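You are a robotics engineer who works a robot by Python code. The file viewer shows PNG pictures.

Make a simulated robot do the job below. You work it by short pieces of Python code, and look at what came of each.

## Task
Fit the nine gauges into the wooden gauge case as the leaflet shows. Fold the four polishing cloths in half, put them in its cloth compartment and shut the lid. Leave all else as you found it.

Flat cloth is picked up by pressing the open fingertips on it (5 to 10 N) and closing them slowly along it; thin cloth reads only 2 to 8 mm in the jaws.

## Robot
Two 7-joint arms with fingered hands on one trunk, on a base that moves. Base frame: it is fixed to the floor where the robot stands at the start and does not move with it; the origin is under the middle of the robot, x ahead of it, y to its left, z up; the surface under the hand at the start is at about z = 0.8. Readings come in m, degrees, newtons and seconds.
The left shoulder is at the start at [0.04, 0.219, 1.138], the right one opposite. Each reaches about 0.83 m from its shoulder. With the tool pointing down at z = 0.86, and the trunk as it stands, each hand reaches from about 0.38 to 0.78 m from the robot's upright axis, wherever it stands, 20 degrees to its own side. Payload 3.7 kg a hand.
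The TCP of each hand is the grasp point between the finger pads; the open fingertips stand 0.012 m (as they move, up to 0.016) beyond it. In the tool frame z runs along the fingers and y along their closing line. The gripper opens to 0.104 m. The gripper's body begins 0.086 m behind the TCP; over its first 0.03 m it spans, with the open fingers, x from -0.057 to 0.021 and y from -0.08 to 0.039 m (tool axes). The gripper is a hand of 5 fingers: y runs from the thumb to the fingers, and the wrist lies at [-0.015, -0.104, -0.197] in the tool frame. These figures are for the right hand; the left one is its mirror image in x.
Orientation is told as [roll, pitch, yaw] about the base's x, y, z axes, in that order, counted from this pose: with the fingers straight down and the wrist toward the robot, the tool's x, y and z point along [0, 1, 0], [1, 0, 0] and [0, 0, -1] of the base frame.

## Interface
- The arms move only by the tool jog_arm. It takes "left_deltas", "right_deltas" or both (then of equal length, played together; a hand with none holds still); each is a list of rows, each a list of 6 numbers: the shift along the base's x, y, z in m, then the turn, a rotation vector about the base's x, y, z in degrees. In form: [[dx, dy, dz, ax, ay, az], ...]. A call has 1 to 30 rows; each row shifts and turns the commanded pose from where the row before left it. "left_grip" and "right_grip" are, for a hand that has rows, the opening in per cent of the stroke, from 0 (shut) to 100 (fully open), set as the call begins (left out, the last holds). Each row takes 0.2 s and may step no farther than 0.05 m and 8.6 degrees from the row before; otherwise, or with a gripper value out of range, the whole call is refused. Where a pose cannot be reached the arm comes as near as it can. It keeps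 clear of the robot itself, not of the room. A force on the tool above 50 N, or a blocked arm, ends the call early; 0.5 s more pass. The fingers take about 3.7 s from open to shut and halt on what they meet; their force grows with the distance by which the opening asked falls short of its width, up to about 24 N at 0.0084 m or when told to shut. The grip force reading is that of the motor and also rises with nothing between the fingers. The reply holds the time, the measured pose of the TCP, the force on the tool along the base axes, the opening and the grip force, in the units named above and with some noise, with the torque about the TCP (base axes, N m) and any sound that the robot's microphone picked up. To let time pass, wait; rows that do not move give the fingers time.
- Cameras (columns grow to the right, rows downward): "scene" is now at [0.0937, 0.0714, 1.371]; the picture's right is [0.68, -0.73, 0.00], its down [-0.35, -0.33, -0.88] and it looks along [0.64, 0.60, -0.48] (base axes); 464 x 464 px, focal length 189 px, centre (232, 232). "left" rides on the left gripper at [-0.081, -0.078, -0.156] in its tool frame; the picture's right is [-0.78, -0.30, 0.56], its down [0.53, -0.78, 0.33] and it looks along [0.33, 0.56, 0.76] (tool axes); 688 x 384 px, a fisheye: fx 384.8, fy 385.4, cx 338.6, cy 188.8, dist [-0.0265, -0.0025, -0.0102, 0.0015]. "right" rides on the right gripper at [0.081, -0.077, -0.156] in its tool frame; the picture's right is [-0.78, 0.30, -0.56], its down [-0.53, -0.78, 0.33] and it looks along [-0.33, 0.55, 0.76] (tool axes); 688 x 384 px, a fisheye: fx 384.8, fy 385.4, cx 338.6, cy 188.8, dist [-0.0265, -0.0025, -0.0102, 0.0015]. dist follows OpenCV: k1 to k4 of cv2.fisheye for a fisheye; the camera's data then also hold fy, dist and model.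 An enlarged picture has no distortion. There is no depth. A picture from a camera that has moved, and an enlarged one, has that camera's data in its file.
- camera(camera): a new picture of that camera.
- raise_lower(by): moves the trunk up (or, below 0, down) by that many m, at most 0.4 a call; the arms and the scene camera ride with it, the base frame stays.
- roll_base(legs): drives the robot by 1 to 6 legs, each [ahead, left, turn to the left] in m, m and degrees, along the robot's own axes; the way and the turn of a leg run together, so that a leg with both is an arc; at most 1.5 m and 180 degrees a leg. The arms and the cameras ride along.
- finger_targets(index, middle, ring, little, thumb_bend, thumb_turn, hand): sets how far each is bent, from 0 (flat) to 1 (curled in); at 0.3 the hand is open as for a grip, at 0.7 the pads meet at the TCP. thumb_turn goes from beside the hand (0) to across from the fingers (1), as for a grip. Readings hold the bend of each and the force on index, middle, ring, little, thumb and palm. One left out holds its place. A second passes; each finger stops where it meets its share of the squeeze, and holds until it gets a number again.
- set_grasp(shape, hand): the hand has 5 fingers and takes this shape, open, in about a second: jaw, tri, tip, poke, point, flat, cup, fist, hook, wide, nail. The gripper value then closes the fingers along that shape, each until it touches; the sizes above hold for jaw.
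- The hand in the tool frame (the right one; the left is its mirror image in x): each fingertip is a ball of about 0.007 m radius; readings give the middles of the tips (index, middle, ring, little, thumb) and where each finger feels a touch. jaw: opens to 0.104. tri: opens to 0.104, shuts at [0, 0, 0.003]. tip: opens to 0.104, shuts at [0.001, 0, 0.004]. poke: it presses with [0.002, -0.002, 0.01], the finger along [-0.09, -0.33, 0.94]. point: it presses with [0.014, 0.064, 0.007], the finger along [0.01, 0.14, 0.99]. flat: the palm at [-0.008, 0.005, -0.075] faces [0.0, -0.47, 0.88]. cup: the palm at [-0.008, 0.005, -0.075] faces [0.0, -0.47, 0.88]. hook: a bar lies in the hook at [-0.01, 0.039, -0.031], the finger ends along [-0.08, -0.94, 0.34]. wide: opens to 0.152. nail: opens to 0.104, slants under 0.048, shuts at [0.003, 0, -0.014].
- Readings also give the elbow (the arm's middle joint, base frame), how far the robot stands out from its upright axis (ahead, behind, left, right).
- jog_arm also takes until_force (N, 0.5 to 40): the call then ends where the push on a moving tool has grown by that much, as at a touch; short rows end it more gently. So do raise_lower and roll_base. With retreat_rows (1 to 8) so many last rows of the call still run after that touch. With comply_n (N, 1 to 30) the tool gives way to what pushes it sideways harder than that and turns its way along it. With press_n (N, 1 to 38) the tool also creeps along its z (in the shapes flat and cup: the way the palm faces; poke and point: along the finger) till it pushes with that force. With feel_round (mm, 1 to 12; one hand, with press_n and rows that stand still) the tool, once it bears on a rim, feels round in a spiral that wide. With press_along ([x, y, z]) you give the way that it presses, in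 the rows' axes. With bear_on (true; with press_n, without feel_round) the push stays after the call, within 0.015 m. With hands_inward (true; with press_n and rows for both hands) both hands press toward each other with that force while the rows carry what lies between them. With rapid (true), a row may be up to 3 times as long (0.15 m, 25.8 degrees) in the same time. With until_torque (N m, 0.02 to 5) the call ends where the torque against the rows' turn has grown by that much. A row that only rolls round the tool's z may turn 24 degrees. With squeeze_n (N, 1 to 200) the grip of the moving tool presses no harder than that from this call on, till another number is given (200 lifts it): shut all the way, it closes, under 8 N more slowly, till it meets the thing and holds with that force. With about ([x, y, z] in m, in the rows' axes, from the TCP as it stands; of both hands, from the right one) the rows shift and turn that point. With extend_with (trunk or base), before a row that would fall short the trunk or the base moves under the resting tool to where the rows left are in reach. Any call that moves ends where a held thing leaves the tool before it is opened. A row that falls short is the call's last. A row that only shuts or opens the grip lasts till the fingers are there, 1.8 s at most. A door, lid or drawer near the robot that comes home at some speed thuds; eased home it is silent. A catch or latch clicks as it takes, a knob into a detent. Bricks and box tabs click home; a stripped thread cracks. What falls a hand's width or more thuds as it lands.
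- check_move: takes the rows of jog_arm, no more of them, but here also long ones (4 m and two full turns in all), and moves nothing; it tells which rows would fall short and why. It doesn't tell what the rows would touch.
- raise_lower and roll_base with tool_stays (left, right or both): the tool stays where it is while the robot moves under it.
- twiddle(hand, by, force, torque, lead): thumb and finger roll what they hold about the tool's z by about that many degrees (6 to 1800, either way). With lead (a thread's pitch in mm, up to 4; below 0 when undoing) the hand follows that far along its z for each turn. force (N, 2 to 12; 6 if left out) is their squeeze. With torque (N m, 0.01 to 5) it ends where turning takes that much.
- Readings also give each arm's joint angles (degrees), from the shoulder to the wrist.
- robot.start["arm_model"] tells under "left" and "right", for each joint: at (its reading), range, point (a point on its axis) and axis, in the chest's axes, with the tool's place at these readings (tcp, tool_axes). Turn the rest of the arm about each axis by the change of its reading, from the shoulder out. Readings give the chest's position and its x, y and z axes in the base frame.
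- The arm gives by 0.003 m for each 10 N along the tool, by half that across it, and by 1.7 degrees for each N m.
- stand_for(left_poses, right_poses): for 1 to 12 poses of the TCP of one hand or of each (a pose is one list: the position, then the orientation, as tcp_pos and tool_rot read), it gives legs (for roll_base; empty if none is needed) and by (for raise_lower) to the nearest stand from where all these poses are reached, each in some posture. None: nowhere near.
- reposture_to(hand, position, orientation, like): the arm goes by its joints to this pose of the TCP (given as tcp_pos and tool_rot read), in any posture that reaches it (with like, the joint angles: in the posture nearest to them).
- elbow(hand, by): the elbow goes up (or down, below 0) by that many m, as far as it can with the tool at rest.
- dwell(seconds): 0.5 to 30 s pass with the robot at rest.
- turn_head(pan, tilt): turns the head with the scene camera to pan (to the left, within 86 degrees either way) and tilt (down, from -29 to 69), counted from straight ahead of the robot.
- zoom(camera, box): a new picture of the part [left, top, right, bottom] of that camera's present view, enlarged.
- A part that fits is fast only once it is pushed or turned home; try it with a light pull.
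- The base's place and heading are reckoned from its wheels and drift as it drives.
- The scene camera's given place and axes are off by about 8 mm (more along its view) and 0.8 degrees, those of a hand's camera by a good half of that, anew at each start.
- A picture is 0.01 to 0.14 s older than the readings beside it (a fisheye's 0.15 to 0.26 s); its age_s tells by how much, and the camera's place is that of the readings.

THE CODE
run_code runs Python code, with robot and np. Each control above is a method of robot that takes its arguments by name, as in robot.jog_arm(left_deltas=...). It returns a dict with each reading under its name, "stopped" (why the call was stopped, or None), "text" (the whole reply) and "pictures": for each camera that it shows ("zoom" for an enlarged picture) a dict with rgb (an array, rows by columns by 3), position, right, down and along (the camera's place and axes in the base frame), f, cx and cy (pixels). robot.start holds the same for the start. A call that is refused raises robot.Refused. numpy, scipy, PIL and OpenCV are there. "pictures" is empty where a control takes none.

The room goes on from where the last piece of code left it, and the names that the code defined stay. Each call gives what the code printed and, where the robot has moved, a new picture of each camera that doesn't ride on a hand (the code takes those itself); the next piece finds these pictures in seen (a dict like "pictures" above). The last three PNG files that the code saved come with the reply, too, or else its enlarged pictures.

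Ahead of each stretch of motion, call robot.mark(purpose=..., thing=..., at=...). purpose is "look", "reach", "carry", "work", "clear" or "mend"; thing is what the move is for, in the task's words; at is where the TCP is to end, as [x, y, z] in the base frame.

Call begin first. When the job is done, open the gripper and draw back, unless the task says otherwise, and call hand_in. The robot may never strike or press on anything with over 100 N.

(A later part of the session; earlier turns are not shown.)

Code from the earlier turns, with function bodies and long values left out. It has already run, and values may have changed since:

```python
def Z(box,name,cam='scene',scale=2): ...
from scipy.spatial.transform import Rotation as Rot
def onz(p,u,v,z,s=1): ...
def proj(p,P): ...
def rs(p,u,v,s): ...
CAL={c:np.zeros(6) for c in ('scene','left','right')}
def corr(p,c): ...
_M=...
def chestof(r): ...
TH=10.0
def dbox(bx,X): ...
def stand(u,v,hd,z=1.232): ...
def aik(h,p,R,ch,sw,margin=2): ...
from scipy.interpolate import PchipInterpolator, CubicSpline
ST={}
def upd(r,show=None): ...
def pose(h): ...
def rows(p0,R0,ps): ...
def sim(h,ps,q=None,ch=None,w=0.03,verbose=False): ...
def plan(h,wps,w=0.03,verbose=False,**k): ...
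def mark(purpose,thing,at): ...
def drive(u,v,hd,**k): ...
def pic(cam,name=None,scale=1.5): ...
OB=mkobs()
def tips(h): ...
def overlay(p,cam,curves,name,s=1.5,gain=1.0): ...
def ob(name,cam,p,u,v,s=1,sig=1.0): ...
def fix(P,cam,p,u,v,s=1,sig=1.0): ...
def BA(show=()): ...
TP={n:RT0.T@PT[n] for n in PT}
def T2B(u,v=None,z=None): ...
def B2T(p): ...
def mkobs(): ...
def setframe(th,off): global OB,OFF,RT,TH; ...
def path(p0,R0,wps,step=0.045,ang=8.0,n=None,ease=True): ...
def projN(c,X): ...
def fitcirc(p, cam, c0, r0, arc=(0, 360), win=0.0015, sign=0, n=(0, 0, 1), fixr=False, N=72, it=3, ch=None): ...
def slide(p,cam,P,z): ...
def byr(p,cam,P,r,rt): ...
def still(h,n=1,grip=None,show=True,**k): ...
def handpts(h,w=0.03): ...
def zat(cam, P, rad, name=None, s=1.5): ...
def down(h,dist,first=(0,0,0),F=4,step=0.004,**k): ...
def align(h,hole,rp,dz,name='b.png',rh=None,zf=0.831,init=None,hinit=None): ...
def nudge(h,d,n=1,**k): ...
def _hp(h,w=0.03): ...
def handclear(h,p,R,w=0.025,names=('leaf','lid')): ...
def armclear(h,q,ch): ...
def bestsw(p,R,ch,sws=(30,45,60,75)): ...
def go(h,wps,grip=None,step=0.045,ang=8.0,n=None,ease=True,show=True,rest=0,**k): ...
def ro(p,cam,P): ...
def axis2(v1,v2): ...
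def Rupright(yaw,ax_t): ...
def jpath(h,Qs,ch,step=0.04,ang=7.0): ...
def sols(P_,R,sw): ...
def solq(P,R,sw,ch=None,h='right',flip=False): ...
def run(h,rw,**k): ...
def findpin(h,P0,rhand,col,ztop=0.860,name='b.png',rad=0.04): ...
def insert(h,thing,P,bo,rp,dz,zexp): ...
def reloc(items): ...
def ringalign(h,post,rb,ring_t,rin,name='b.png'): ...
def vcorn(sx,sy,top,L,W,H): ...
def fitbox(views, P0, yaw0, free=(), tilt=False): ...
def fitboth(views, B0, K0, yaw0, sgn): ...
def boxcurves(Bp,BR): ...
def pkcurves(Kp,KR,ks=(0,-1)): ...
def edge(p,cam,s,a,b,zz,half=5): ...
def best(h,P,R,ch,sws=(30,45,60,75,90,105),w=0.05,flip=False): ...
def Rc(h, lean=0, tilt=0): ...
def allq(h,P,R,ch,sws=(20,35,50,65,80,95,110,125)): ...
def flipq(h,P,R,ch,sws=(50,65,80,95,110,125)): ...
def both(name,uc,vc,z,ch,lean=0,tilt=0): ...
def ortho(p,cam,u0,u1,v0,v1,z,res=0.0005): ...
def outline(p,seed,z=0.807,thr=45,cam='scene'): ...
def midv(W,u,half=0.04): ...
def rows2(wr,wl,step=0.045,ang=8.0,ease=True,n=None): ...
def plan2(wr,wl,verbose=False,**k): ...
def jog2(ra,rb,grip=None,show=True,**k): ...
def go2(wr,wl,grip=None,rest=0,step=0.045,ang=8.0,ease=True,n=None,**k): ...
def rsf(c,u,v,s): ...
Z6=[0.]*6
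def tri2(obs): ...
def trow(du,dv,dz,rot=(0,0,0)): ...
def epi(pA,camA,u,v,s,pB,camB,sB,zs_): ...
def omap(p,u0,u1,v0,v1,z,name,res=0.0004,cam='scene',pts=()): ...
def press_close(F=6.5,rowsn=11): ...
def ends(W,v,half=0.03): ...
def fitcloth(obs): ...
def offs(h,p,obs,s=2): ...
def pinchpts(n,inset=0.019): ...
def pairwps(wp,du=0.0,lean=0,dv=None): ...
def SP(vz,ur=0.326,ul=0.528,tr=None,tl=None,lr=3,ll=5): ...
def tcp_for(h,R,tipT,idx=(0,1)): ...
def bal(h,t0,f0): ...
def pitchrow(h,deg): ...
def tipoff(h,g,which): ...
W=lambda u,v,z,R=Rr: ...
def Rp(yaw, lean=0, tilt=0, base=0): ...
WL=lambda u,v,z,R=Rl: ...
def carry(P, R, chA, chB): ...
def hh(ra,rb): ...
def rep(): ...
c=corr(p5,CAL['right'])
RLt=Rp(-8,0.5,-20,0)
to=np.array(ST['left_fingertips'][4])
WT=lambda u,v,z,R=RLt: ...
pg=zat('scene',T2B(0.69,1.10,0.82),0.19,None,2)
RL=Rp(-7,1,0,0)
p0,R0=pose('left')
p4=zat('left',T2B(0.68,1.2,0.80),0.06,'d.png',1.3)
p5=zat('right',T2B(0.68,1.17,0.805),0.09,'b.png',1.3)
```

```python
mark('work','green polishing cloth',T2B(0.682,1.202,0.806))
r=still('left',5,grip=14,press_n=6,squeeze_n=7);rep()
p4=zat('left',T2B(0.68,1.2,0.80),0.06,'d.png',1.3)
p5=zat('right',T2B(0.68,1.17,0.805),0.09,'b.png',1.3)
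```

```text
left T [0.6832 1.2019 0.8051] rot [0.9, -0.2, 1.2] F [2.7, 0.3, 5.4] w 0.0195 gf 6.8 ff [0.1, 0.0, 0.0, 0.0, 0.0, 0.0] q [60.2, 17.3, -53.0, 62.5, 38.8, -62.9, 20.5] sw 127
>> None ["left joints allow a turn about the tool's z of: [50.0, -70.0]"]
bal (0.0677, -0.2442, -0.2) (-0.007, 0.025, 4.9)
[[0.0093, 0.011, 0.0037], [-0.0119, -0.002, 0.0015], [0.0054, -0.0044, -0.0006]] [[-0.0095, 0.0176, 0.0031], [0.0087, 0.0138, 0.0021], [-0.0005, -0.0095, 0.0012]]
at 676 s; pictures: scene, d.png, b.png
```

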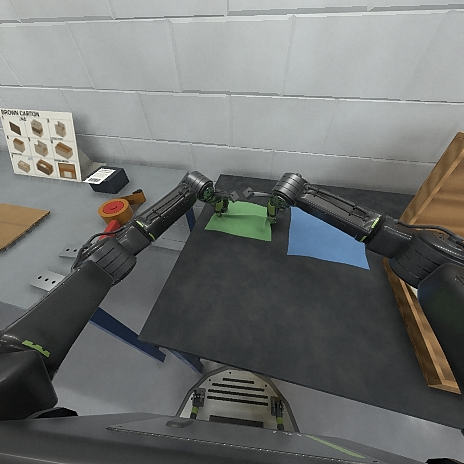

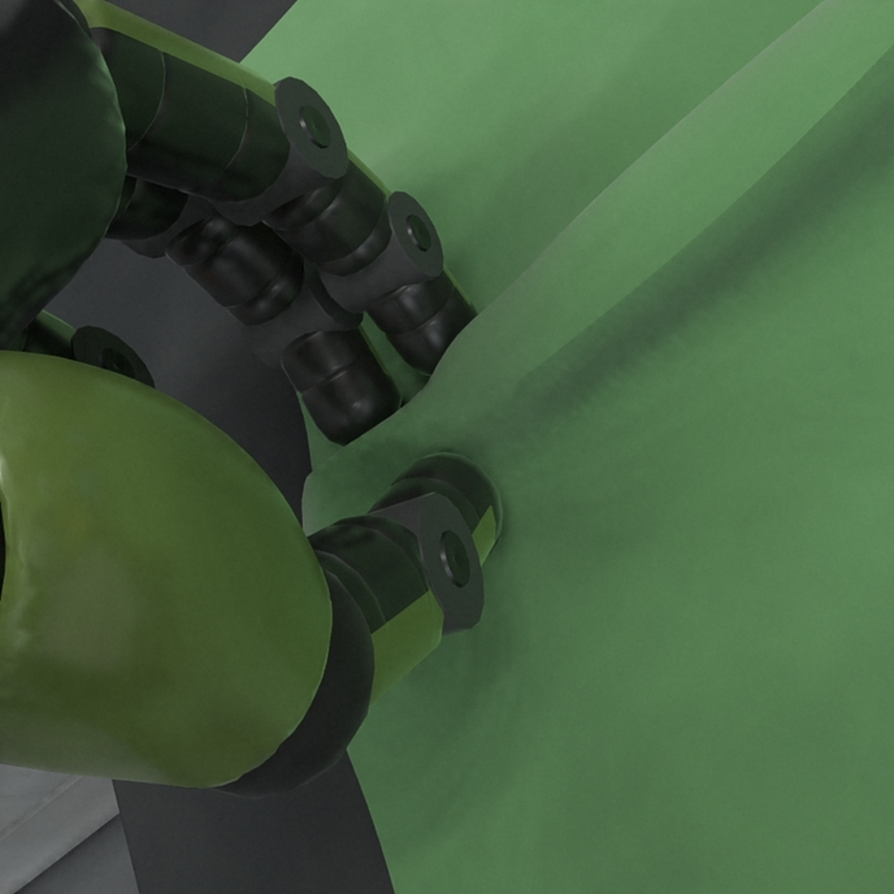

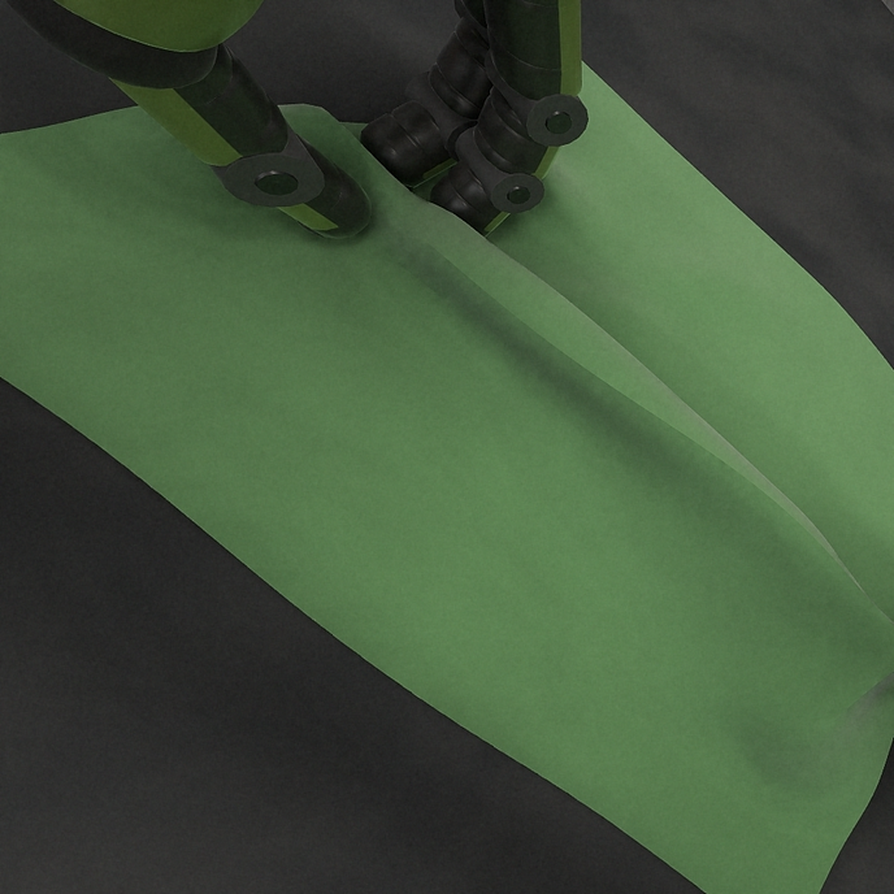

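```python
r=still('left',5,grip=0,press_n=6,squeeze_n=22);rep()
p4=zat('left',T2B(0.68,1.2,0.80),0.045,'d.png',1.3)
p5=zat('right',T2B(0.68,1.19,0.805),0.06,'b.png',1.3)
```

```text
left T [0.6825 1.2021 0.8058] rot [0.9, -0.2, 1.2] F [0.6, 1.0, 7.5] w 0.0079 gf 22.0 ff [0.0, 0.0, 0.1, 0.0, 0.1, 0.1] q [60.2, 17.3, -53.0, 62.4, 38.9, -63.0, 20.4] sw 127
>> None ["left joints allow a turn about the tool's z of: [50.0, -70.0]"]
bal (-0.1835, -0.0957, -0.2) (-0.0059, 0.0134, 7.0)
[[0.0093, 0.011, 0.0037], [-0.0119, -0.002, 0.0015], [0.0054, -0.0044, -0.0006]] [[-0.0087, 0.012, 0.0039], [0.0097, 0.009, 0.0018], [-0.0018, -0.0004, -0.0004]]
at 678 s; pictures: scene, d.png, b.png
```

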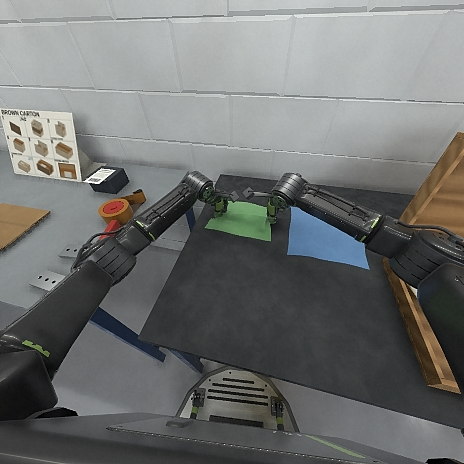

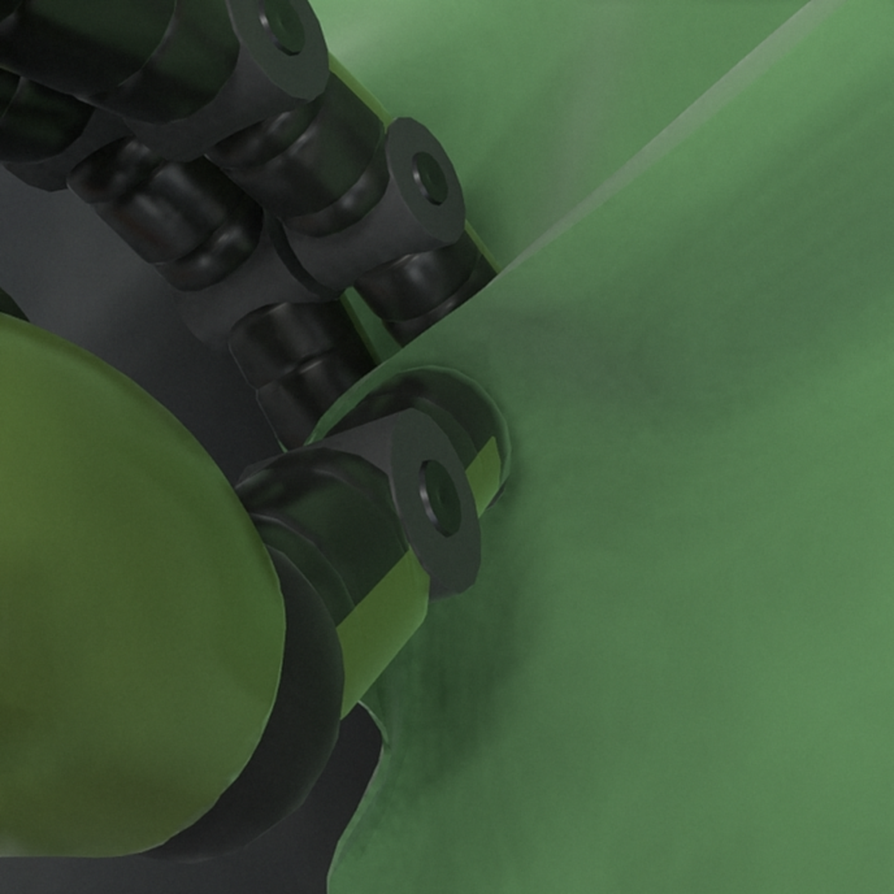

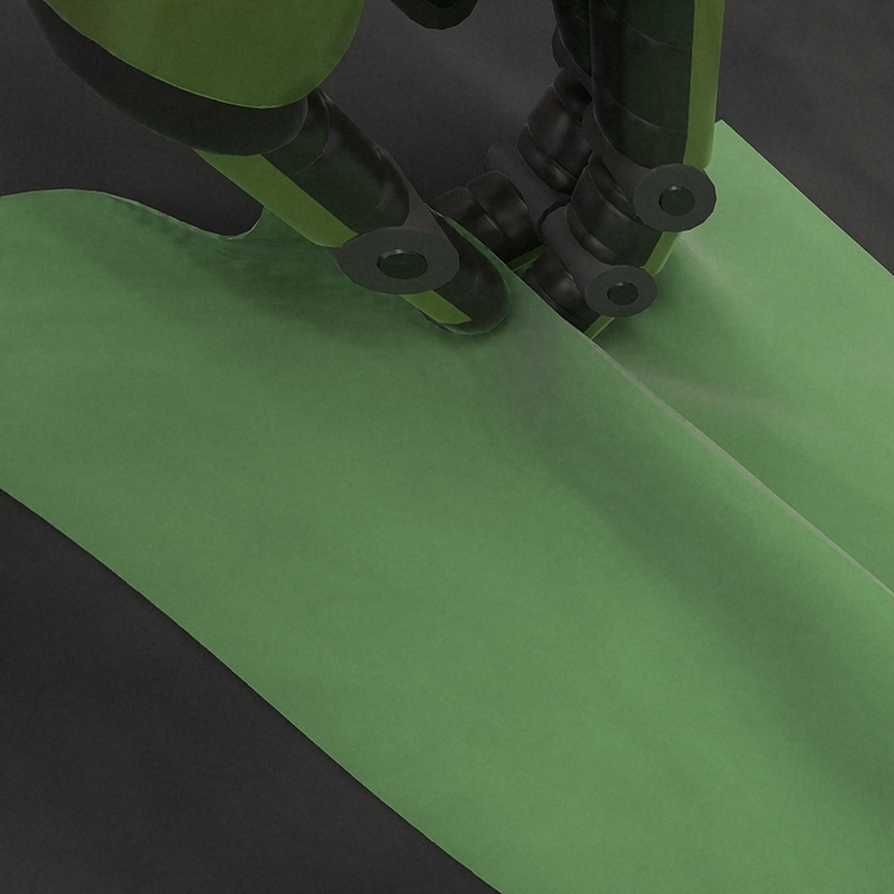

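```python
RR=Rp(9,0,0,0);RL=Rp(-8,0,0,0)
wr=[(T2B(0.671,0.9985,0.86),RR),(T2B(0.672,0.9985,0.975),RR)];wl=[(T2B(0.680,1.202,0.852),RL),(T2B(0.673,1.2025,0.97),RL)]
mark('carry','green polishing cloth',wr[-1][0])
r=go2(wr,wl,step=0.025);rep()
pg=zat('scene',T2B(0.67,1.10,0.9),0.17,'a.png',2)
pr_=pic('right','c.png',1.5);pl_=pic('left','d.png',1.5)
```

```text
right T [0.6724 0.9983 0.9752] rot [-0.3, 0.1, 17.5] F [-0.7, -0.4, 0.1] w 0.0036 gf 20.5 ff [0.1, 0.0, 0.1, 0.0, 0.1, 0.1] q [85.1, 21.9, -71.1, 77.6, 52.7, -81.9, 50.0] sw 107
left T [0.6717 1.2029 0.9657] rot [0.0, 0.3, 0.6] F [0.1, 0.2, 0.7] w 0.0069 gf 22.2 ff [0.0, 0.0, 0.0, 0.0, 0.0, 0.1] q [73.2, 18.8, -47.5, 70.0, 45.9, -82.2, 20.1] sw 129
>> None ["left joints allow a turn about the tool's z of: [60.0, -90.0]", "right joints allow a turn about the tool's z of: [80.0, -80.0]"]
bal (0.0157, -0.1226, -0.5) (-0.049, -0.1005, 0.2)
[[0.0093, 0.011, 0.0037], [-0.0119, -0.002, 0.0015], [0.0054, -0.0044, -0.0006]] [[-0.0086, 0.0106, 0.0037], [0.01, 0.0075, 0.0023], [-0.0024, -0.0004, -0.0002]]
at 681 s; pictures: scene, a.png, c.png, d.png
```

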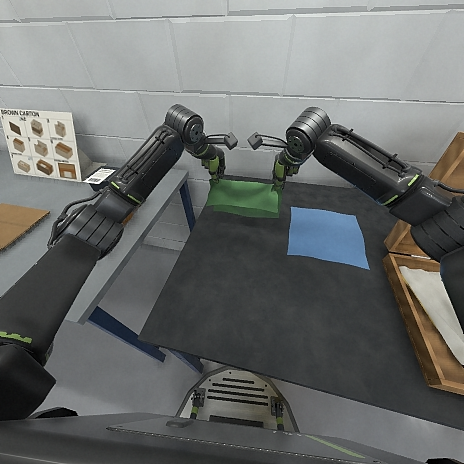

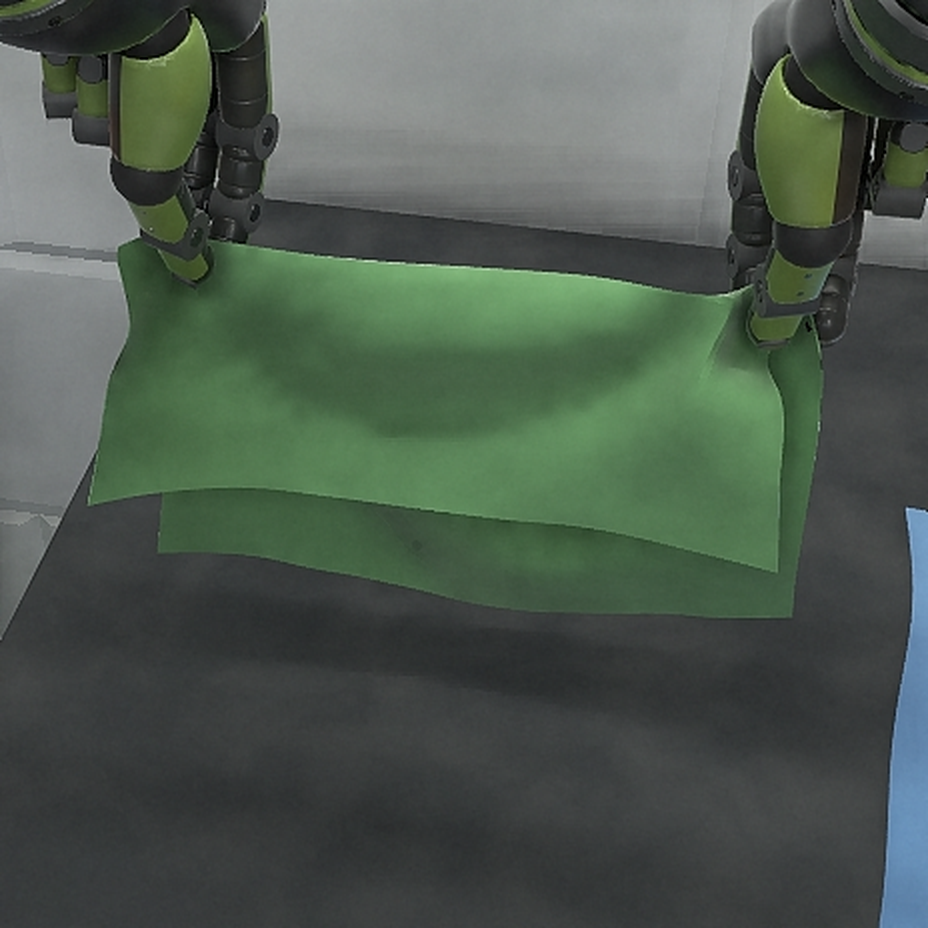

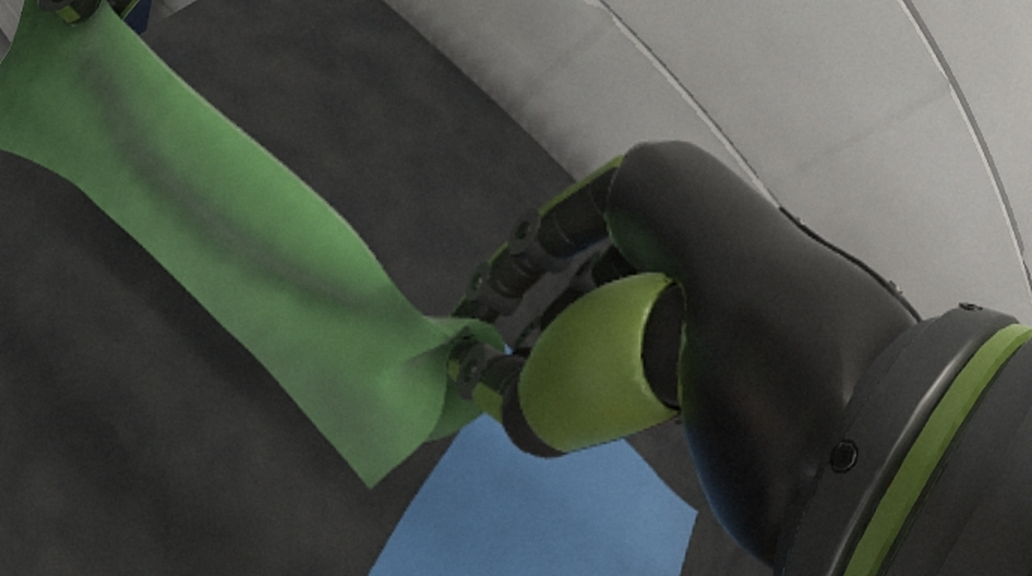

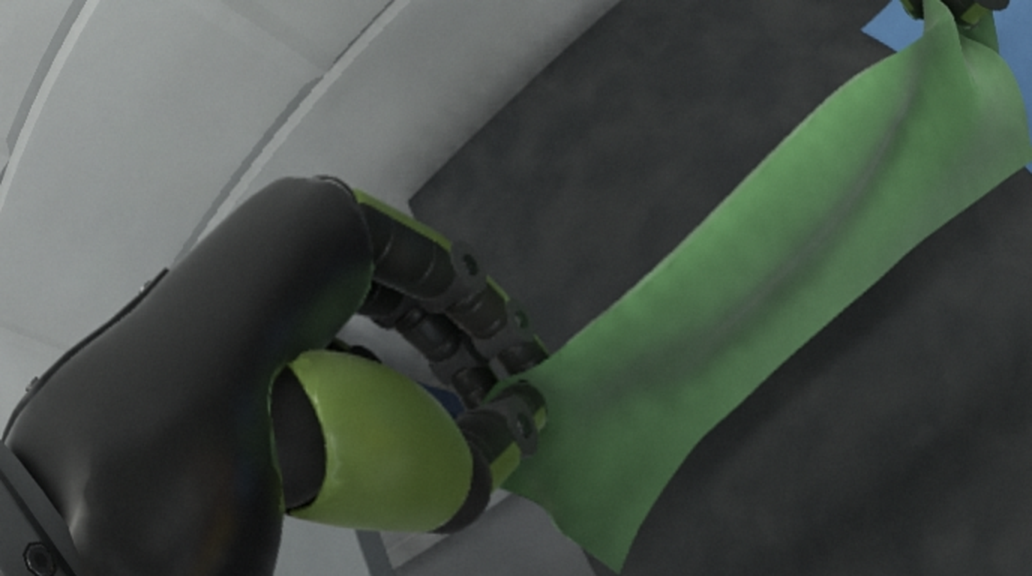

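```python
print('near R',tri2([(pg,'scene',778,571,2),(pr_,'right',372,489,1.5)]))
print('near L',tri2([(pg,'scene',89,505,2),(pl_,'left',619,574,1.5)]))
c=corr(pg,CAL['scene'])
def onu(c,x,y,u,s):
    o,d=rs(c,x,y,s);a=B2T(o);b=B2T(o+d)-a;return a+b*(u-a[0])/b[0]
for n,x,y in [('far L',159,552),('far mid',500,607),('far R',792,616),('ridge L',230,245),('ridge mid',480,265),('ridge R',720,295)]: print(n,[onu(c,x,y,u,2).round(3) for u in (0.66,0.68,0.70)])
```

```text
near R (array([0.6316, 0.9877, 0.9046]), np.float64(0.8))
near L (array([0.6132, 1.2239, 0.9075]), np.float64(1.9))
far L [array([0.66 , 1.218, 0.847]), array([0.68 , 1.226, 0.828]), array([0.7  , 1.233, 0.81 ])]
far mid [array([0.66 , 1.084, 0.844]), array([0.68 , 1.086, 0.825]), array([0.7  , 1.088, 0.806])]
far R [array([0.66 , 0.977, 0.86 ]), array([0.68 , 0.975, 0.842]), array([0.7  , 0.973, 0.823])]
ridge L [array([0.66 , 1.182, 0.987]), array([0.68 , 1.188, 0.974]), array([0.7  , 1.194, 0.961])]
ridge mid [array([0.66 , 1.098, 0.991]), array([0.68 , 1.101, 0.978]), array([0.7  , 1.104, 0.965])]
ridge R [array([0.66 , 1.022, 0.99 ]), array([0.68 , 1.021, 0.977]), array([0.7  , 1.021, 0.964])]
at 681 s; pictures: none, as the robot has not moved
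```

```python
def marg(h,P,R,ch,sws=(70,85,100,115,128)):
    b=(-99,None,None)
    for sw in sws:
        for q in aik(h,P,R,ch,sw):
            if q[5]<0 and q[0]>0:
                L=_M[h]['lim'];m=np.minimum(q-L[:,0],L[:,1]-q).min()
                if m>b[0]: b=(round(m),sw,q.round(0))
    return b
res=[]
poses=[(0.68,0.98,0),(0.61,0.935,0),(0.50,0.848,18),(0.565,0.835,-20)]
for u0 in (0.0,0.04):
  for v0 in (0.80,0.84,0.88,0.92):
    for hd in (-40,-50,-60,-70):
        ch=stand(u0,v0,hd,1.117);m=[]
        for v,z,t in poses:
            m.append(marg('right',T2B(0.333,v,z),Rp(14,4,t,-90),ch)[0]);m.append(marg('left',T2B(0.537,v,z),Rp(-4,4,t,-90),ch)[0])
        res.append((min(m),u0,v0,hd,m))
for a in sorted(res,key=lambda a:-a[0])[:10]: print(a)
```

```text
(13, 0.0, 0.92, -50, [14, 47, 22, 54, 38, 17, 13, 60])
(12, 0.04, 0.92, -60, [12, 31, 19, 41, 33, 51, 13, 43])
(10, 0.0, 0.88, -50, [10, 42, 19, 51, 36, 43, 10, 53])
(10, 0.04, 0.92, -50, [12, 39, 20, 50, 37, 35, 10, 52])
(7, 0.0, 0.92, -60, [7, 39, 15, 48, 26, 48, 11, 51])
(7, 0.04, 0.88, -50, [10, 33, 17, 43, 35, 46, 7, 45])
(6, 0.04, 0.88, -60, [6, 26, 14, 34, 32, 51, 7, 37])
(4, 0.0, 0.84, -50, [4, 37, 14, 45, 33, 51, 7, 48])
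(4, 0.04, 0.84, -50, [7, 29, 14, 36, 35, 51, 4, 39])
(3, 0.0, 0.84, -40, [7, 45, 13, 53, 34, 33, 3, 57])
at 681 s; pictures: none, as the robot has not moved
```

```python
res=[]
for cz in (1.117,1.17,1.22):
 for u0 in (0.0,0.04):
  for v0 in (0.88,0.92,0.96):
    for hd in (-48,-55,-62):
        ch=stand(u0,v0,hd,cz);m=[]
        for v,z,t in poses:
            m.append(marg('right',T2B(0.333,v,z),Rp(14,4,t,-90),ch)[0]);m.append(marg('left',T2B(0.537,v,z),Rp(-4,4,t,-90),ch)[0])
        res.append((min(m),cz,u0,v0,hd,m))
for a in sorted(res,key=lambda a:-a[0])[:12]: print(a)
ch=stand(0.03,0.92,-55,1.117)
for v,z,t in poses: print(marg('right',T2B(0.333,v,z),Rp(14,4,t,-90),ch),marg('left',T2B(0.537,v,z),Rp(-4,4,t,-90),ch))
```

```text
(19, 1.17, 0.04, 0.96, -55, [20, 40, 27, 53, 40, 19, 19, 60])
(17, 1.117, 0.04, 0.96, -55, [17, 41, 25, 53, 41, 27, 17, 55])
(15, 1.117, 0.04, 0.96, -62, [15, 35, 21, 46, 31, 46, 15, 48])
(14, 1.17, 0.04, 0.92, -55, [14, 34, 22, 45, 39, 44, 15, 53])
(14, 1.17, 0.04, 0.96, -62, [14, 34, 20, 46, 31, 42, 18, 53])
(14, 1.22, 0.04, 0.96, -62, [14, 35, 21, 48, 29, 34, 20, 60])
(13, 1.22, 0.04, 0.92, -55, [13, 34, 21, 47, 39, 39, 13, 59])
(12, 1.117, 0.04, 0.92, -55, [14, 35, 22, 45, 38, 45, 12, 47])
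(12, 1.17, 0.04, 0.92, -48, [15, 40, 22, 52, 41, 27, 12, 59])
(12, 1.22, 0.04, 0.88, -48, [12, 34, 22, 47, 42, 37, 12, 59])
(11, 1.117, 0.0, 0.92, -55, [11, 43, 19, 53, 33, 36, 13, 55])
(11, 1.17, 0.0, 0.88, -48, [11, 42, 19, 53, 39, 35, 12, 61])
(14, 70, array([ 110.,   -8.,  -94.,  103.,   77., -101.,  131.])) (37, 100, array([ 84.,  69., -71., 107.,  89., -66.,  -2.]))
(22, 70, array([ 106.,   -0., -102.,  103.,   70.,  -93.,  126.])) (47, 85, array([  99.,   57., -100.,   97.,   90.,  -51.,    0.]))
(38, 85, array([ 88.,  15., -98.,  87.,  67., -76., 100.])) (45, 85, array([ 87.,  22., -95.,  49.,  94., -65., -14.]))
(13, 70, array([  91.,   -7., -117.,   98.,   44., -102.,  131.])) (49, 128, array([ 33.,  42., -29.,  95.,  61., -49., -18.]))
at 681 s; pictures: none, as the robot has not moved
```

```python
print(ST['stands out'],robot.start.get('stands out'))
ps=pic('scene');c=corr(ps,CAL['scene']);ch=chestof(ST)
for x,y in [(230,367),(200,377),(185,398),(176,416),(270,378),(290,405),(298,430)]:
    print([ (ch[1].T@(onz(c,x,y,z)-[ch[0][0],ch[0][1],0])).round(3)[:2] for z in (0.1,0.2,0.3)])
for x,y in [(202,372),(163,361)]: print('leg foot',B2T(onz(c,x,y,0.0)))
p=Z((130,310,330,464),'a.png',scale=2)
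print(robot.start['text'][:3000])
```

```text
[0.71, 0.37, 0.38, 0.4] [0.5, 0.36, 0.59, 0.3]
[array([0.257, 0.046]), array([0.245, 0.043]), array([0.233, 0.04 ])]
[array([0.2  , 0.196]), array([0.193, 0.181]), array([0.186, 0.165])]
[array([0.114, 0.252]), array([0.113, 0.232]), array([0.113, 0.212])]
[array([0.048, 0.277]), array([0.054, 0.255]), array([0.059, 0.233])]
[array([ 0.23 , -0.162]), array([ 0.22 , -0.148]), array([ 0.21 , -0.134])]
[array([ 0.136, -0.252]), array([ 0.134, -0.231]), array([ 0.132, -0.209])]
[array([ 0.056, -0.278]), array([ 0.06 , -0.255]), array([ 0.065, -0.231])]
leg foot [0.2418 1.2367 0.    ]
leg foot [0.2415 1.4764 0.    ]
time_s: 0.0
left_tcp_pos: [0.3159, 0.4122, 1.1515]
left_tool_rot: [0.3, -0.2, 0.0]
left_wrist_force: [0.0, 0.0, 0.0]
left_torque: [0.0, 0.0, 0.0]
left_width: 0.1036
left_grasp_force: 0.1
left_shape: jaw
left_bend: [0.3, 0.3, 0.3, 0.3, 0.3, 0.97]
left_finger forces: [0.0, 0.0, 0.1, 0.0, 0.0, 0.0]
left_fingertips: [[-0.0059, 0.0582, 0.0033], [0.0109, 0.0595, 0.0041], [0.0277, 0.0601, -0.0005], [0.043, 0.0567, -0.0184], [0.0003, -0.0591, 0.0024]]
left_joint angles: [52.2, 111.9, -16.4, 120.1, 107.9, -79.4, 22.2]
left_elbow: [-0.0382, 0.516, 1.223]
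right_tcp_pos: [0.4207, 0.0594, 1.217]
right_tool_rot: [-0.3, 0.0, 0.4]
right_wrist_force: [0.0, 0.0, 0.0]
right_torque: [0.0, 0.0, 0.0]
right_width: 0.1036
right_grasp_force: 0.1
right_shape: jaw
right_bend: [0.3, 0.3, 0.3, 0.3, 0.3, 0.97]
right_finger forces: [0.1, 0.0, 0.1, 0.0, 0.0, 0.1]
right_fingertips: [[0.0063, 0.0585, 0.0026], [-0.0109, 0.0586, 0.0044], [-0.029, 0.0585, 0.0002], [-0.0431, 0.0569, -0.0187], [0.0, -0.0592, 0.0021]]
right_joint angles: [146.3, 6.4, -104.0, 87.1, -69.9, 79.8, -103.9]
right_elbow: [0.22, -0.2351, 1.399]
trunk travel left (down, up): [-0.375, 0.096]
robot x, y, heading: [0.0028, -0.0003, -0.1]
stands out: [0.5, 0.36, 0.59, 0.3]
chest position: [0.0003, 0.0026, 1.1373]
chest axes: [[1.0, 0.0, -0.0004], [0.0, 1.0, -0.0022], [0.0004, 0.0022, 1.0]]
head pan, tilt: [43.1, 28.6]
at 681 s; pictures: a.png
```

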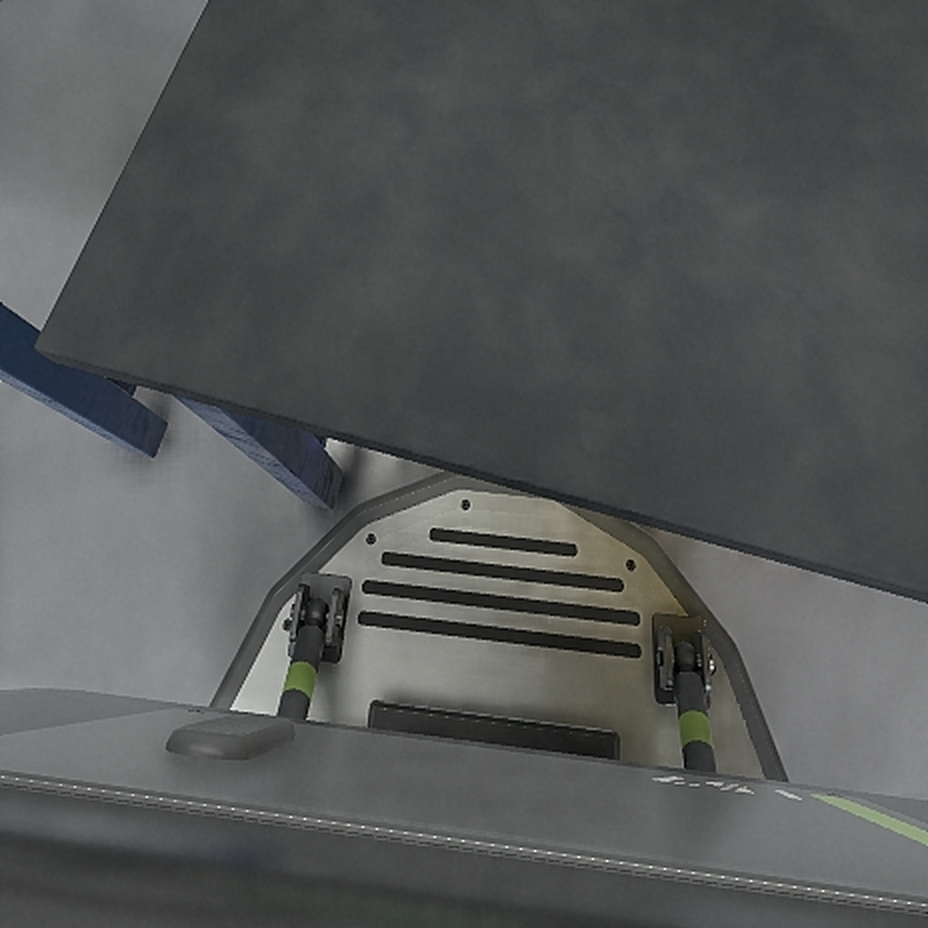

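```python
SPC=0.204; DZL=-0.005
def pairpose(x):
    u,v,z,hd,tilt,lean,tr,tl=x[:8]; s=x[8] if len(x)>8 else SPC
    o=np.array([-np.sin(np.radians(hd)),np.cos(np.radians(hd)),0])*s/2;c=np.array([u,v,z])
    return (T2B(*(c-o)),Rp(tr,lean,tilt,hd)),(T2B(*(c+o+[0,0,DZL])),Rp(-tl,lean,tilt,hd))
def pairnow(tilt,lean):
    a=B2T(pose('right')[0]);b=B2T(pose('left')[0])-[0,0,DZL];c=(a+b)/2;d=b-a;hd=np.degrees(np.arctan2(-d[0],d[1]))
    return c,hd,np.linalg.norm(d)
def pairrows(X0,Xs,step=0.04,ang=6.0,n=None):
    X=np.array([X0]+list(Xs),float)
    d=[max(np.linalg.norm(X[i+1,:3]-X[i,:3])/step+abs(X[i+1,3]-X[i,3])*0.0018/step,np.linalg.norm(X[i+1,3:6]-X[i,3:6])/ang,1e-3) for i in range(len(X)-1)]
    s=np.r_[0,np.cumsum(d)];f=PchipInterpolator(s,X);N=n or int(np.ceil(s[-1]+1));w=np.ones(N)
    if N>2: w[0]=.55;w[-1]=.45
    tt=np.cumsum(w)/w.sum()*s[-1];P=[pairpose(f(t)) for t in tt];P0=pairpose(X[0]);out=[];seqs=[]
    for k,h in enumerate(('right','left')):
        p,R=pose(h);dp=p-P0[k][0];dr=Rot.from_matrix(R@P0[k][1].T).as_rotvec()
        ps=[(a[k][0]+dp*(1-t/s[-1]),Rot.from_rotvec(dr*(1-t/s[-1])).as_matrix()@a[k][1]) for a,t in zip(P,tt)]
        seqs.append(ps);out.append(rows(p,R,ps))
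    return out[0],out[1],seqs[0],seqs[1]
def paircheck(ra,rb,A,B):
    sim('right',A,w=0.01);sim('left',B,w=0.01);print('hands',min(hh(A,B)));print(robot.check_move(right_deltas=ra[:30],left_deltas=rb[:30])['text'].split('\n')[0])
SL=(0.025,0.935,-55)
x,y,h0=ST['robot x, y, heading'];SN=(*B2T([x,y,0])[:2],h0-TH)
def relmove(X,A,B):
    t=np.radians(B[2]-A[2]);R=np.array([[np.cos(t),-np.sin(t)],[np.sin(t),np.cos(t)]]);c=np.array(B[:2])+R@(np.array(X[:2])-A[:2])
    return [c[0],c[1],X[2],X[3]+B[2]-A[2]]+list(X[4:])
XE=[0.405,0.625,0.99,-84,0,1,13,5]
X1=relmove(XE,SL,SN);print(np.round(X1,3))
c,hd,s=pairnow(0,0);X0=[*c,hd,0,0,9,8];print(X0,s)
ra,rb,A_,B_=pairrows(X0,[X1]);paircheck(ra,rb,A_,B_)
chL=stand(*SL,1.117);a,b=pairpose(XE);print(marg('right',*a,chL),marg('left',*b,chL))
# sweep of the left hand past the lid
for f in np.linspace(0,1,9):
    S=tuple(np.array(SN)*(1-f)+np.array(SL)*f);a,b=pairpose(relmove(XE,SL,S));X,r_=handpts('left',0.01)
    print(round(f,2),B2T(b[0]).round(3),round((dbox(OB['lid'],X@b[1].T+b[0])-r_).min(),3))
```

```text
[  0.487   1.198   0.99  -21.594   0.      1.     13.      5.   ]
[np.float64(0.6720634531019263), np.float64(1.1006012481517857), np.float64(0.97295), np.float64(0.19014095601249134), 0, 0, 9, 8] 0.204695749833747
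sim worst (np.float64(0.18), 'lid/arm', 0) err 0.0013 end q [  92.    5.  -79.  107.   59. -114.  108.] sw 95 rows 8
sim worst (np.float64(0.189), 'table/arm', 0) err 0.0 end q [ 60.  47. -35. 103.  69. -88.   6.] sw 127 rows 8
hands 0.005
every row is in reach
(20, 70, array([112.,   6., -97., 106.,  76., -95., 116.])) (42, 85, array([ 108.,   58., -102.,  102.,   93.,  -55.,   11.]))
0.0 [0.524 1.293 0.985] 0.619
0.12 [0.558 1.215 0.985] 0.536
0.25 [0.581 1.133 0.985] 0.451
0.38 [0.594 1.049 0.985] 0.364
0.5 [0.597 0.963 0.985] 0.277
0.62 [0.59  0.878 0.985] 0.193
0.75 [0.572 0.794 0.985] 0.117
0.88 [0.544 0.713 0.985] 0.047
1.0 [0.506 0.636 0.985] 0.066
at 681 s; pictures: scene
```

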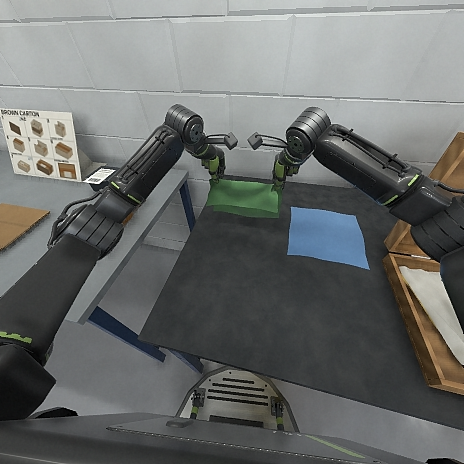

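```python
XE=[0.405,0.618,0.985,-84,8,1,14,5]
X1=relmove(XE,SL,SN)
ra,rb,A_,B_=pairrows(X0,[X1],step=0.035);paircheck(ra,rb,A_,B_)
mark('carry','green polishing cloth',pairpose(XE)[0][0])
r=jog2(ra,rb);print(pairnow(0,0))
pg=zat('scene',T2B(0.49,1.2,0.93),0.17,'a.png',2)
```

```text
sim worst (np.float64(0.18), 'lid/arm', 0) err 0.0004 end q [  86.    7.  -72.  104.   59. -114.  101.] sw 105 rows 8
sim worst (np.float64(0.19), 'table/arm', 0) err 0.0001 end q [ 65.  41. -38.  96.  68. -96.   5.] sw 127 rows 8
hands 0.005
every row is in reach
right T [0.456  1.1008 0.9849] rot [3.1, 7.3, 1.0] F [-0.5, -0.3, 0.3] w 0.003 gf 19.8 ff [0.0, 0.0, 0.0, 0.0, 0.1, 0.0] q [97.4, 10.0, -83.1, 104.7, 69.5, -102.8, 106.6] sw 90
left T [0.5311 1.2893 0.9802] rot [0.3, 8.0, -18.1] F [0.5, -0.4, 0.6] w 0.0069 gf 21.7 ff [0.1, 0.1, 0.0, 0.1, 0.0, 0.0] q [66.3, 41.4, -39.6, 95.7, 68.8, -95.3, 5.5] sw 127
>> None ["left joints allow a turn about the tool's z of: [90.0, -160.0]", "right joints allow a turn about the tool's z of: [110.0, -230.0]"]
(array([0.4936, 1.1951, 0.985 ]), np.float64(-21.73642772353609), np.float64(0.20299778323912804))
at 684 s; pictures: scene, a.png
```

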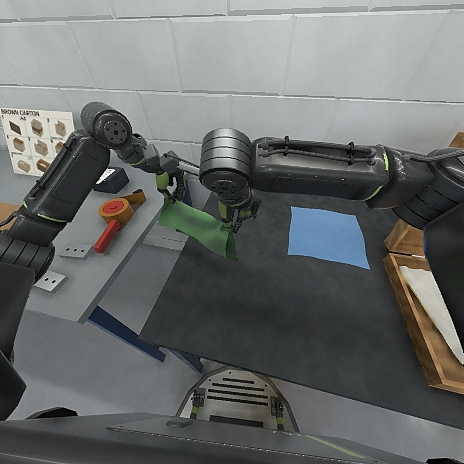

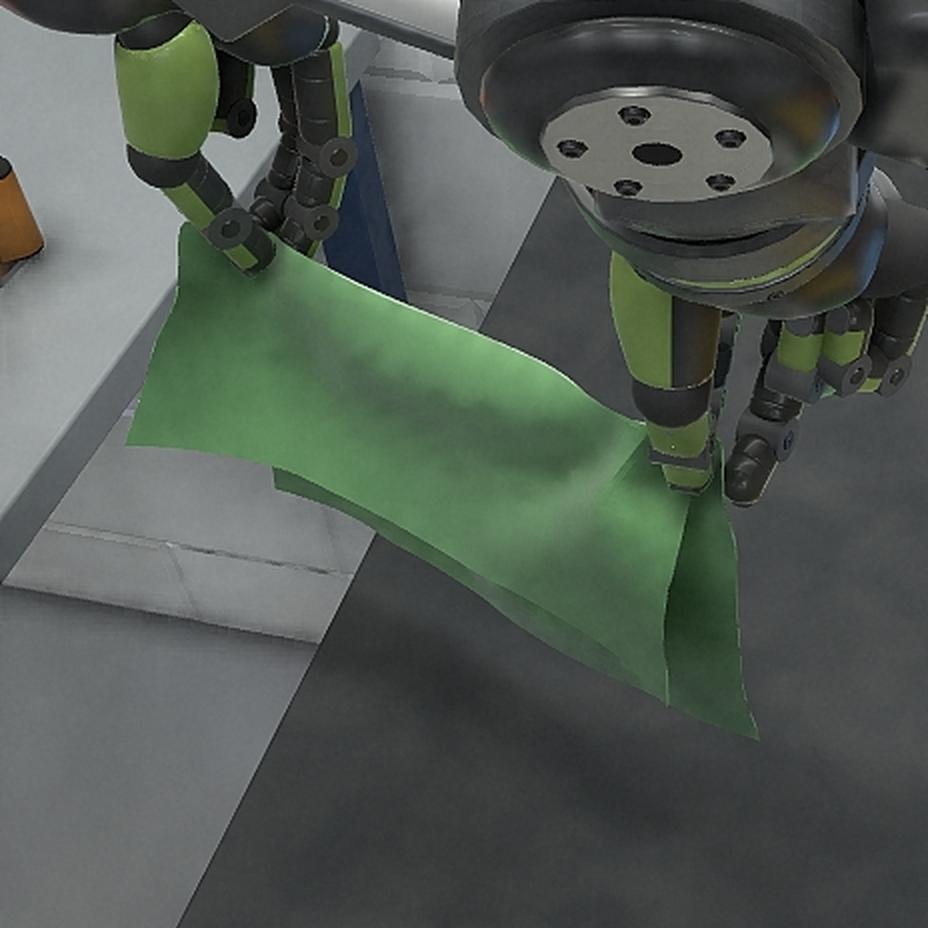

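```python
r=drive(*SL);upd(r,'rl');print(pairnow(0,0))
ps=pic('scene','a.png',2);pr_=pic('right','c.png',1.5);pl_=pic('left','d.png',1.5)
print({k:np.round(v,4) for k,v in TP.items()})
```

```text
base [0.0265 0.9356] -53.89429165751119 t 687.7
right T [0.3124 0.6134 0.985 ] rot [3.1, 7.3, -60.0] F [-0.5, -0.4, 0.4] w 0.0026 gf 19.6 ff [0.0, 0.0, 0.0, 0.1, 0.1, 0.1] q [97.3, 10.0, -83.0, 104.7, 69.5, -102.8, 106.5] sw 90
left T [0.5145 0.6394 0.9797] rot [0.3, 8.0, -79.1] F [0.0, -0.1, 0.5] w 0.0063 gf 22.1 ff [0.1, 0.0, 0.0, 0.0, 0.0, 0.1] q [66.2, 41.5, -39.6, 95.6, 68.8, -95.3, 5.5] sw 127
(array([0.4134, 0.6264, 0.9849]), np.float64(-82.68411818138345), np.float64(0.20370650455986916))
{'caseBR': array([0.5949, 0.2136, 0.8425]), 'caseFR': array([0.2753, 0.2142, 0.8192]), 'h12': array([0.5229, 0.3893, 0.8297]), 'h16': array([0.5218, 0.3268, 0.8305]), 'h20': array([0.5209, 0.263 , 0.8314]), 'h24': array([0.4471, 0.3678, 0.8302]), 'h28': array([0.4461, 0.2835, 0.8313]), 'leafLL': array([0.4462, 0.1641, 0.8107]), 'leafLR': array([ 0.444 , -0.2839,  0.7291]), 'leafUL': array([0.5956, 0.1489, 1.0697]), 'leafUR': array([ 0.5512, -0.2646,  1.0713]), 'lidBRi': array([0.599 , 0.2132, 0.8486]), 'lidBRo': array([0.6386, 0.2119, 0.844 ]), 'lidTRi': array([0.6522, 0.2126, 1.1627]), 'lidTRo': array([0.6957, 0.2131, 1.1543]), 'oraT': array([ 0.3485, -0.1825,  0.8616]), 'postB': array([0.386 , 0.2665, 0.8485]), 'redT': array([ 0.7566, -0.1402,  0.8581]), 'ring1': array([0.3127, 0.1139, 0.8214]), 'tabFR': array([ 0.995 , -0.3115,  0.8034]), 'yelT': array([0.6811, 0.2051, 0.863 ]), 'blueT': array([ 0.7494, -0.2219,  0.8587]), 'greenT': array([ 0.6989, -0.2183,  0.8594]), 'V2': array([0.745, 0.155, 0.84 ]), 'foot': array([0.6374, 0.1442, 0.8089]), 'ring2': array([0.699, 0.034, 0.82 ]),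 'V1': array([ 0.28 , -0.069,  0.84 ]), 'postS': array([0.3845, 0.3862, 0.8485]), 'pkL': array([0.3187, 0.3728, 0.825 ]), 'pkR': array([0.3181, 0.2783, 0.825 ]), 'caseFL': array([0.2783, 0.6477, 0.843 ]), 'divF': array([0.2867, 0.4335, 0.843 ]), 'caseBL': array([0.5974, 0.6426, 0.843 ])}
at 689 s; pictures: scene, a.png, c.png, d.png
```

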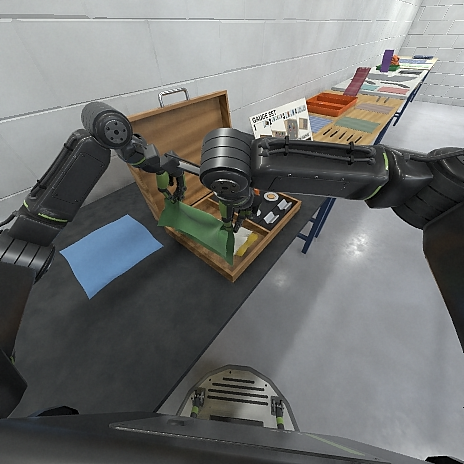

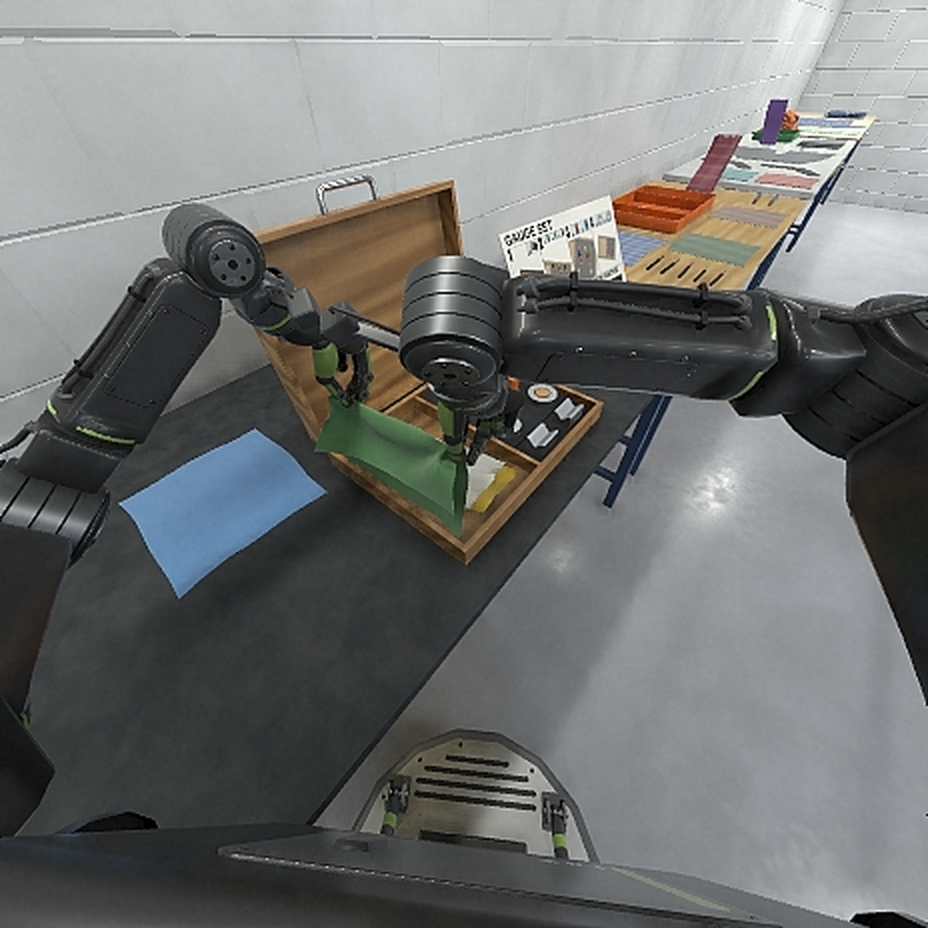

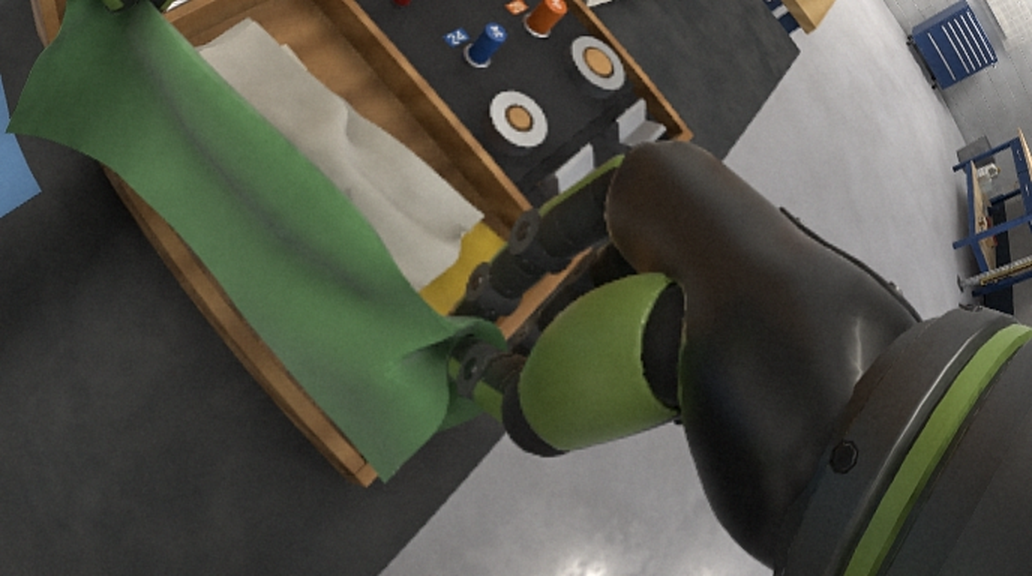

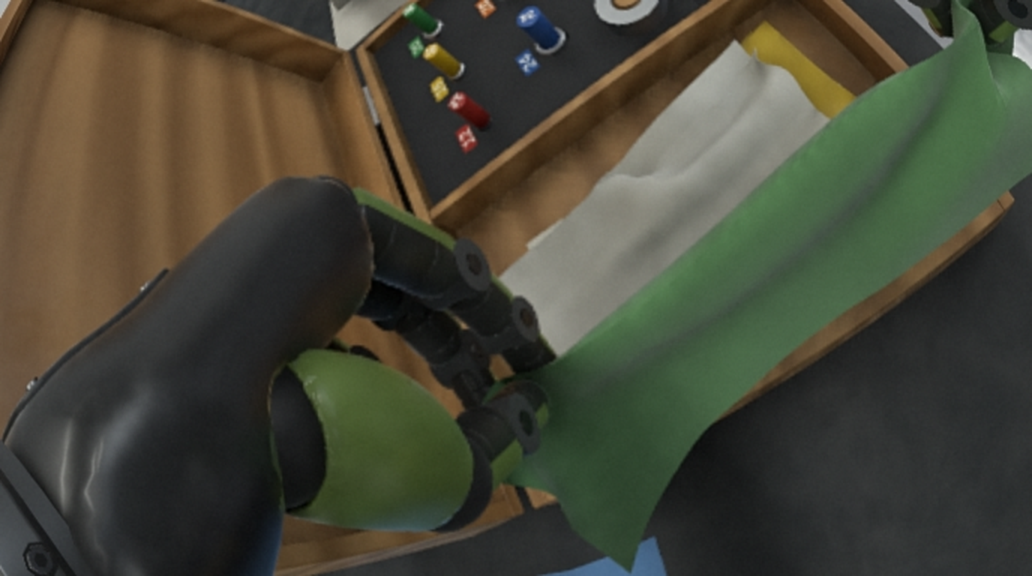

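```python
z1=zat('scene',T2B(0.31,0.50,0.84),0.2,'a.png',2)
z2=zat('scene',T2B(0.66,0.25,1.13),0.15,'b.png',2)
z3=zat('right',T2B(0.40,0.34,0.845),0.13,'c.png',1.5)
for n,cam,p,s in [('caseFL','scene',z1,2),('divF','scene',z1,2),('postB','scene',z1,2),('lidTRi','scene',z2,2),('lidTRo','scene',z2,2),('leafUL','scene',z2,2),('postB','right',z3,1.5),('postS','right',z3,1.5)]:
    print(n,(proj(corr(p,CAL[cam]),T2B(*TP[n]))+.5)*s-.5)
```

```text
caseFL [294.4247 741.8631]
divF [600.1101 403.9237]
postB [617.9251 129.1794]
lidTRi [567.1088 319.453 ]
lidTRo [461.6183 333.1551]
leafUL [818.9709 650.9388]
postB [672.0177 287.7462]
postS [434.3511 460.1211]
at 689 s; pictures: a.png, b.png, c.png
```

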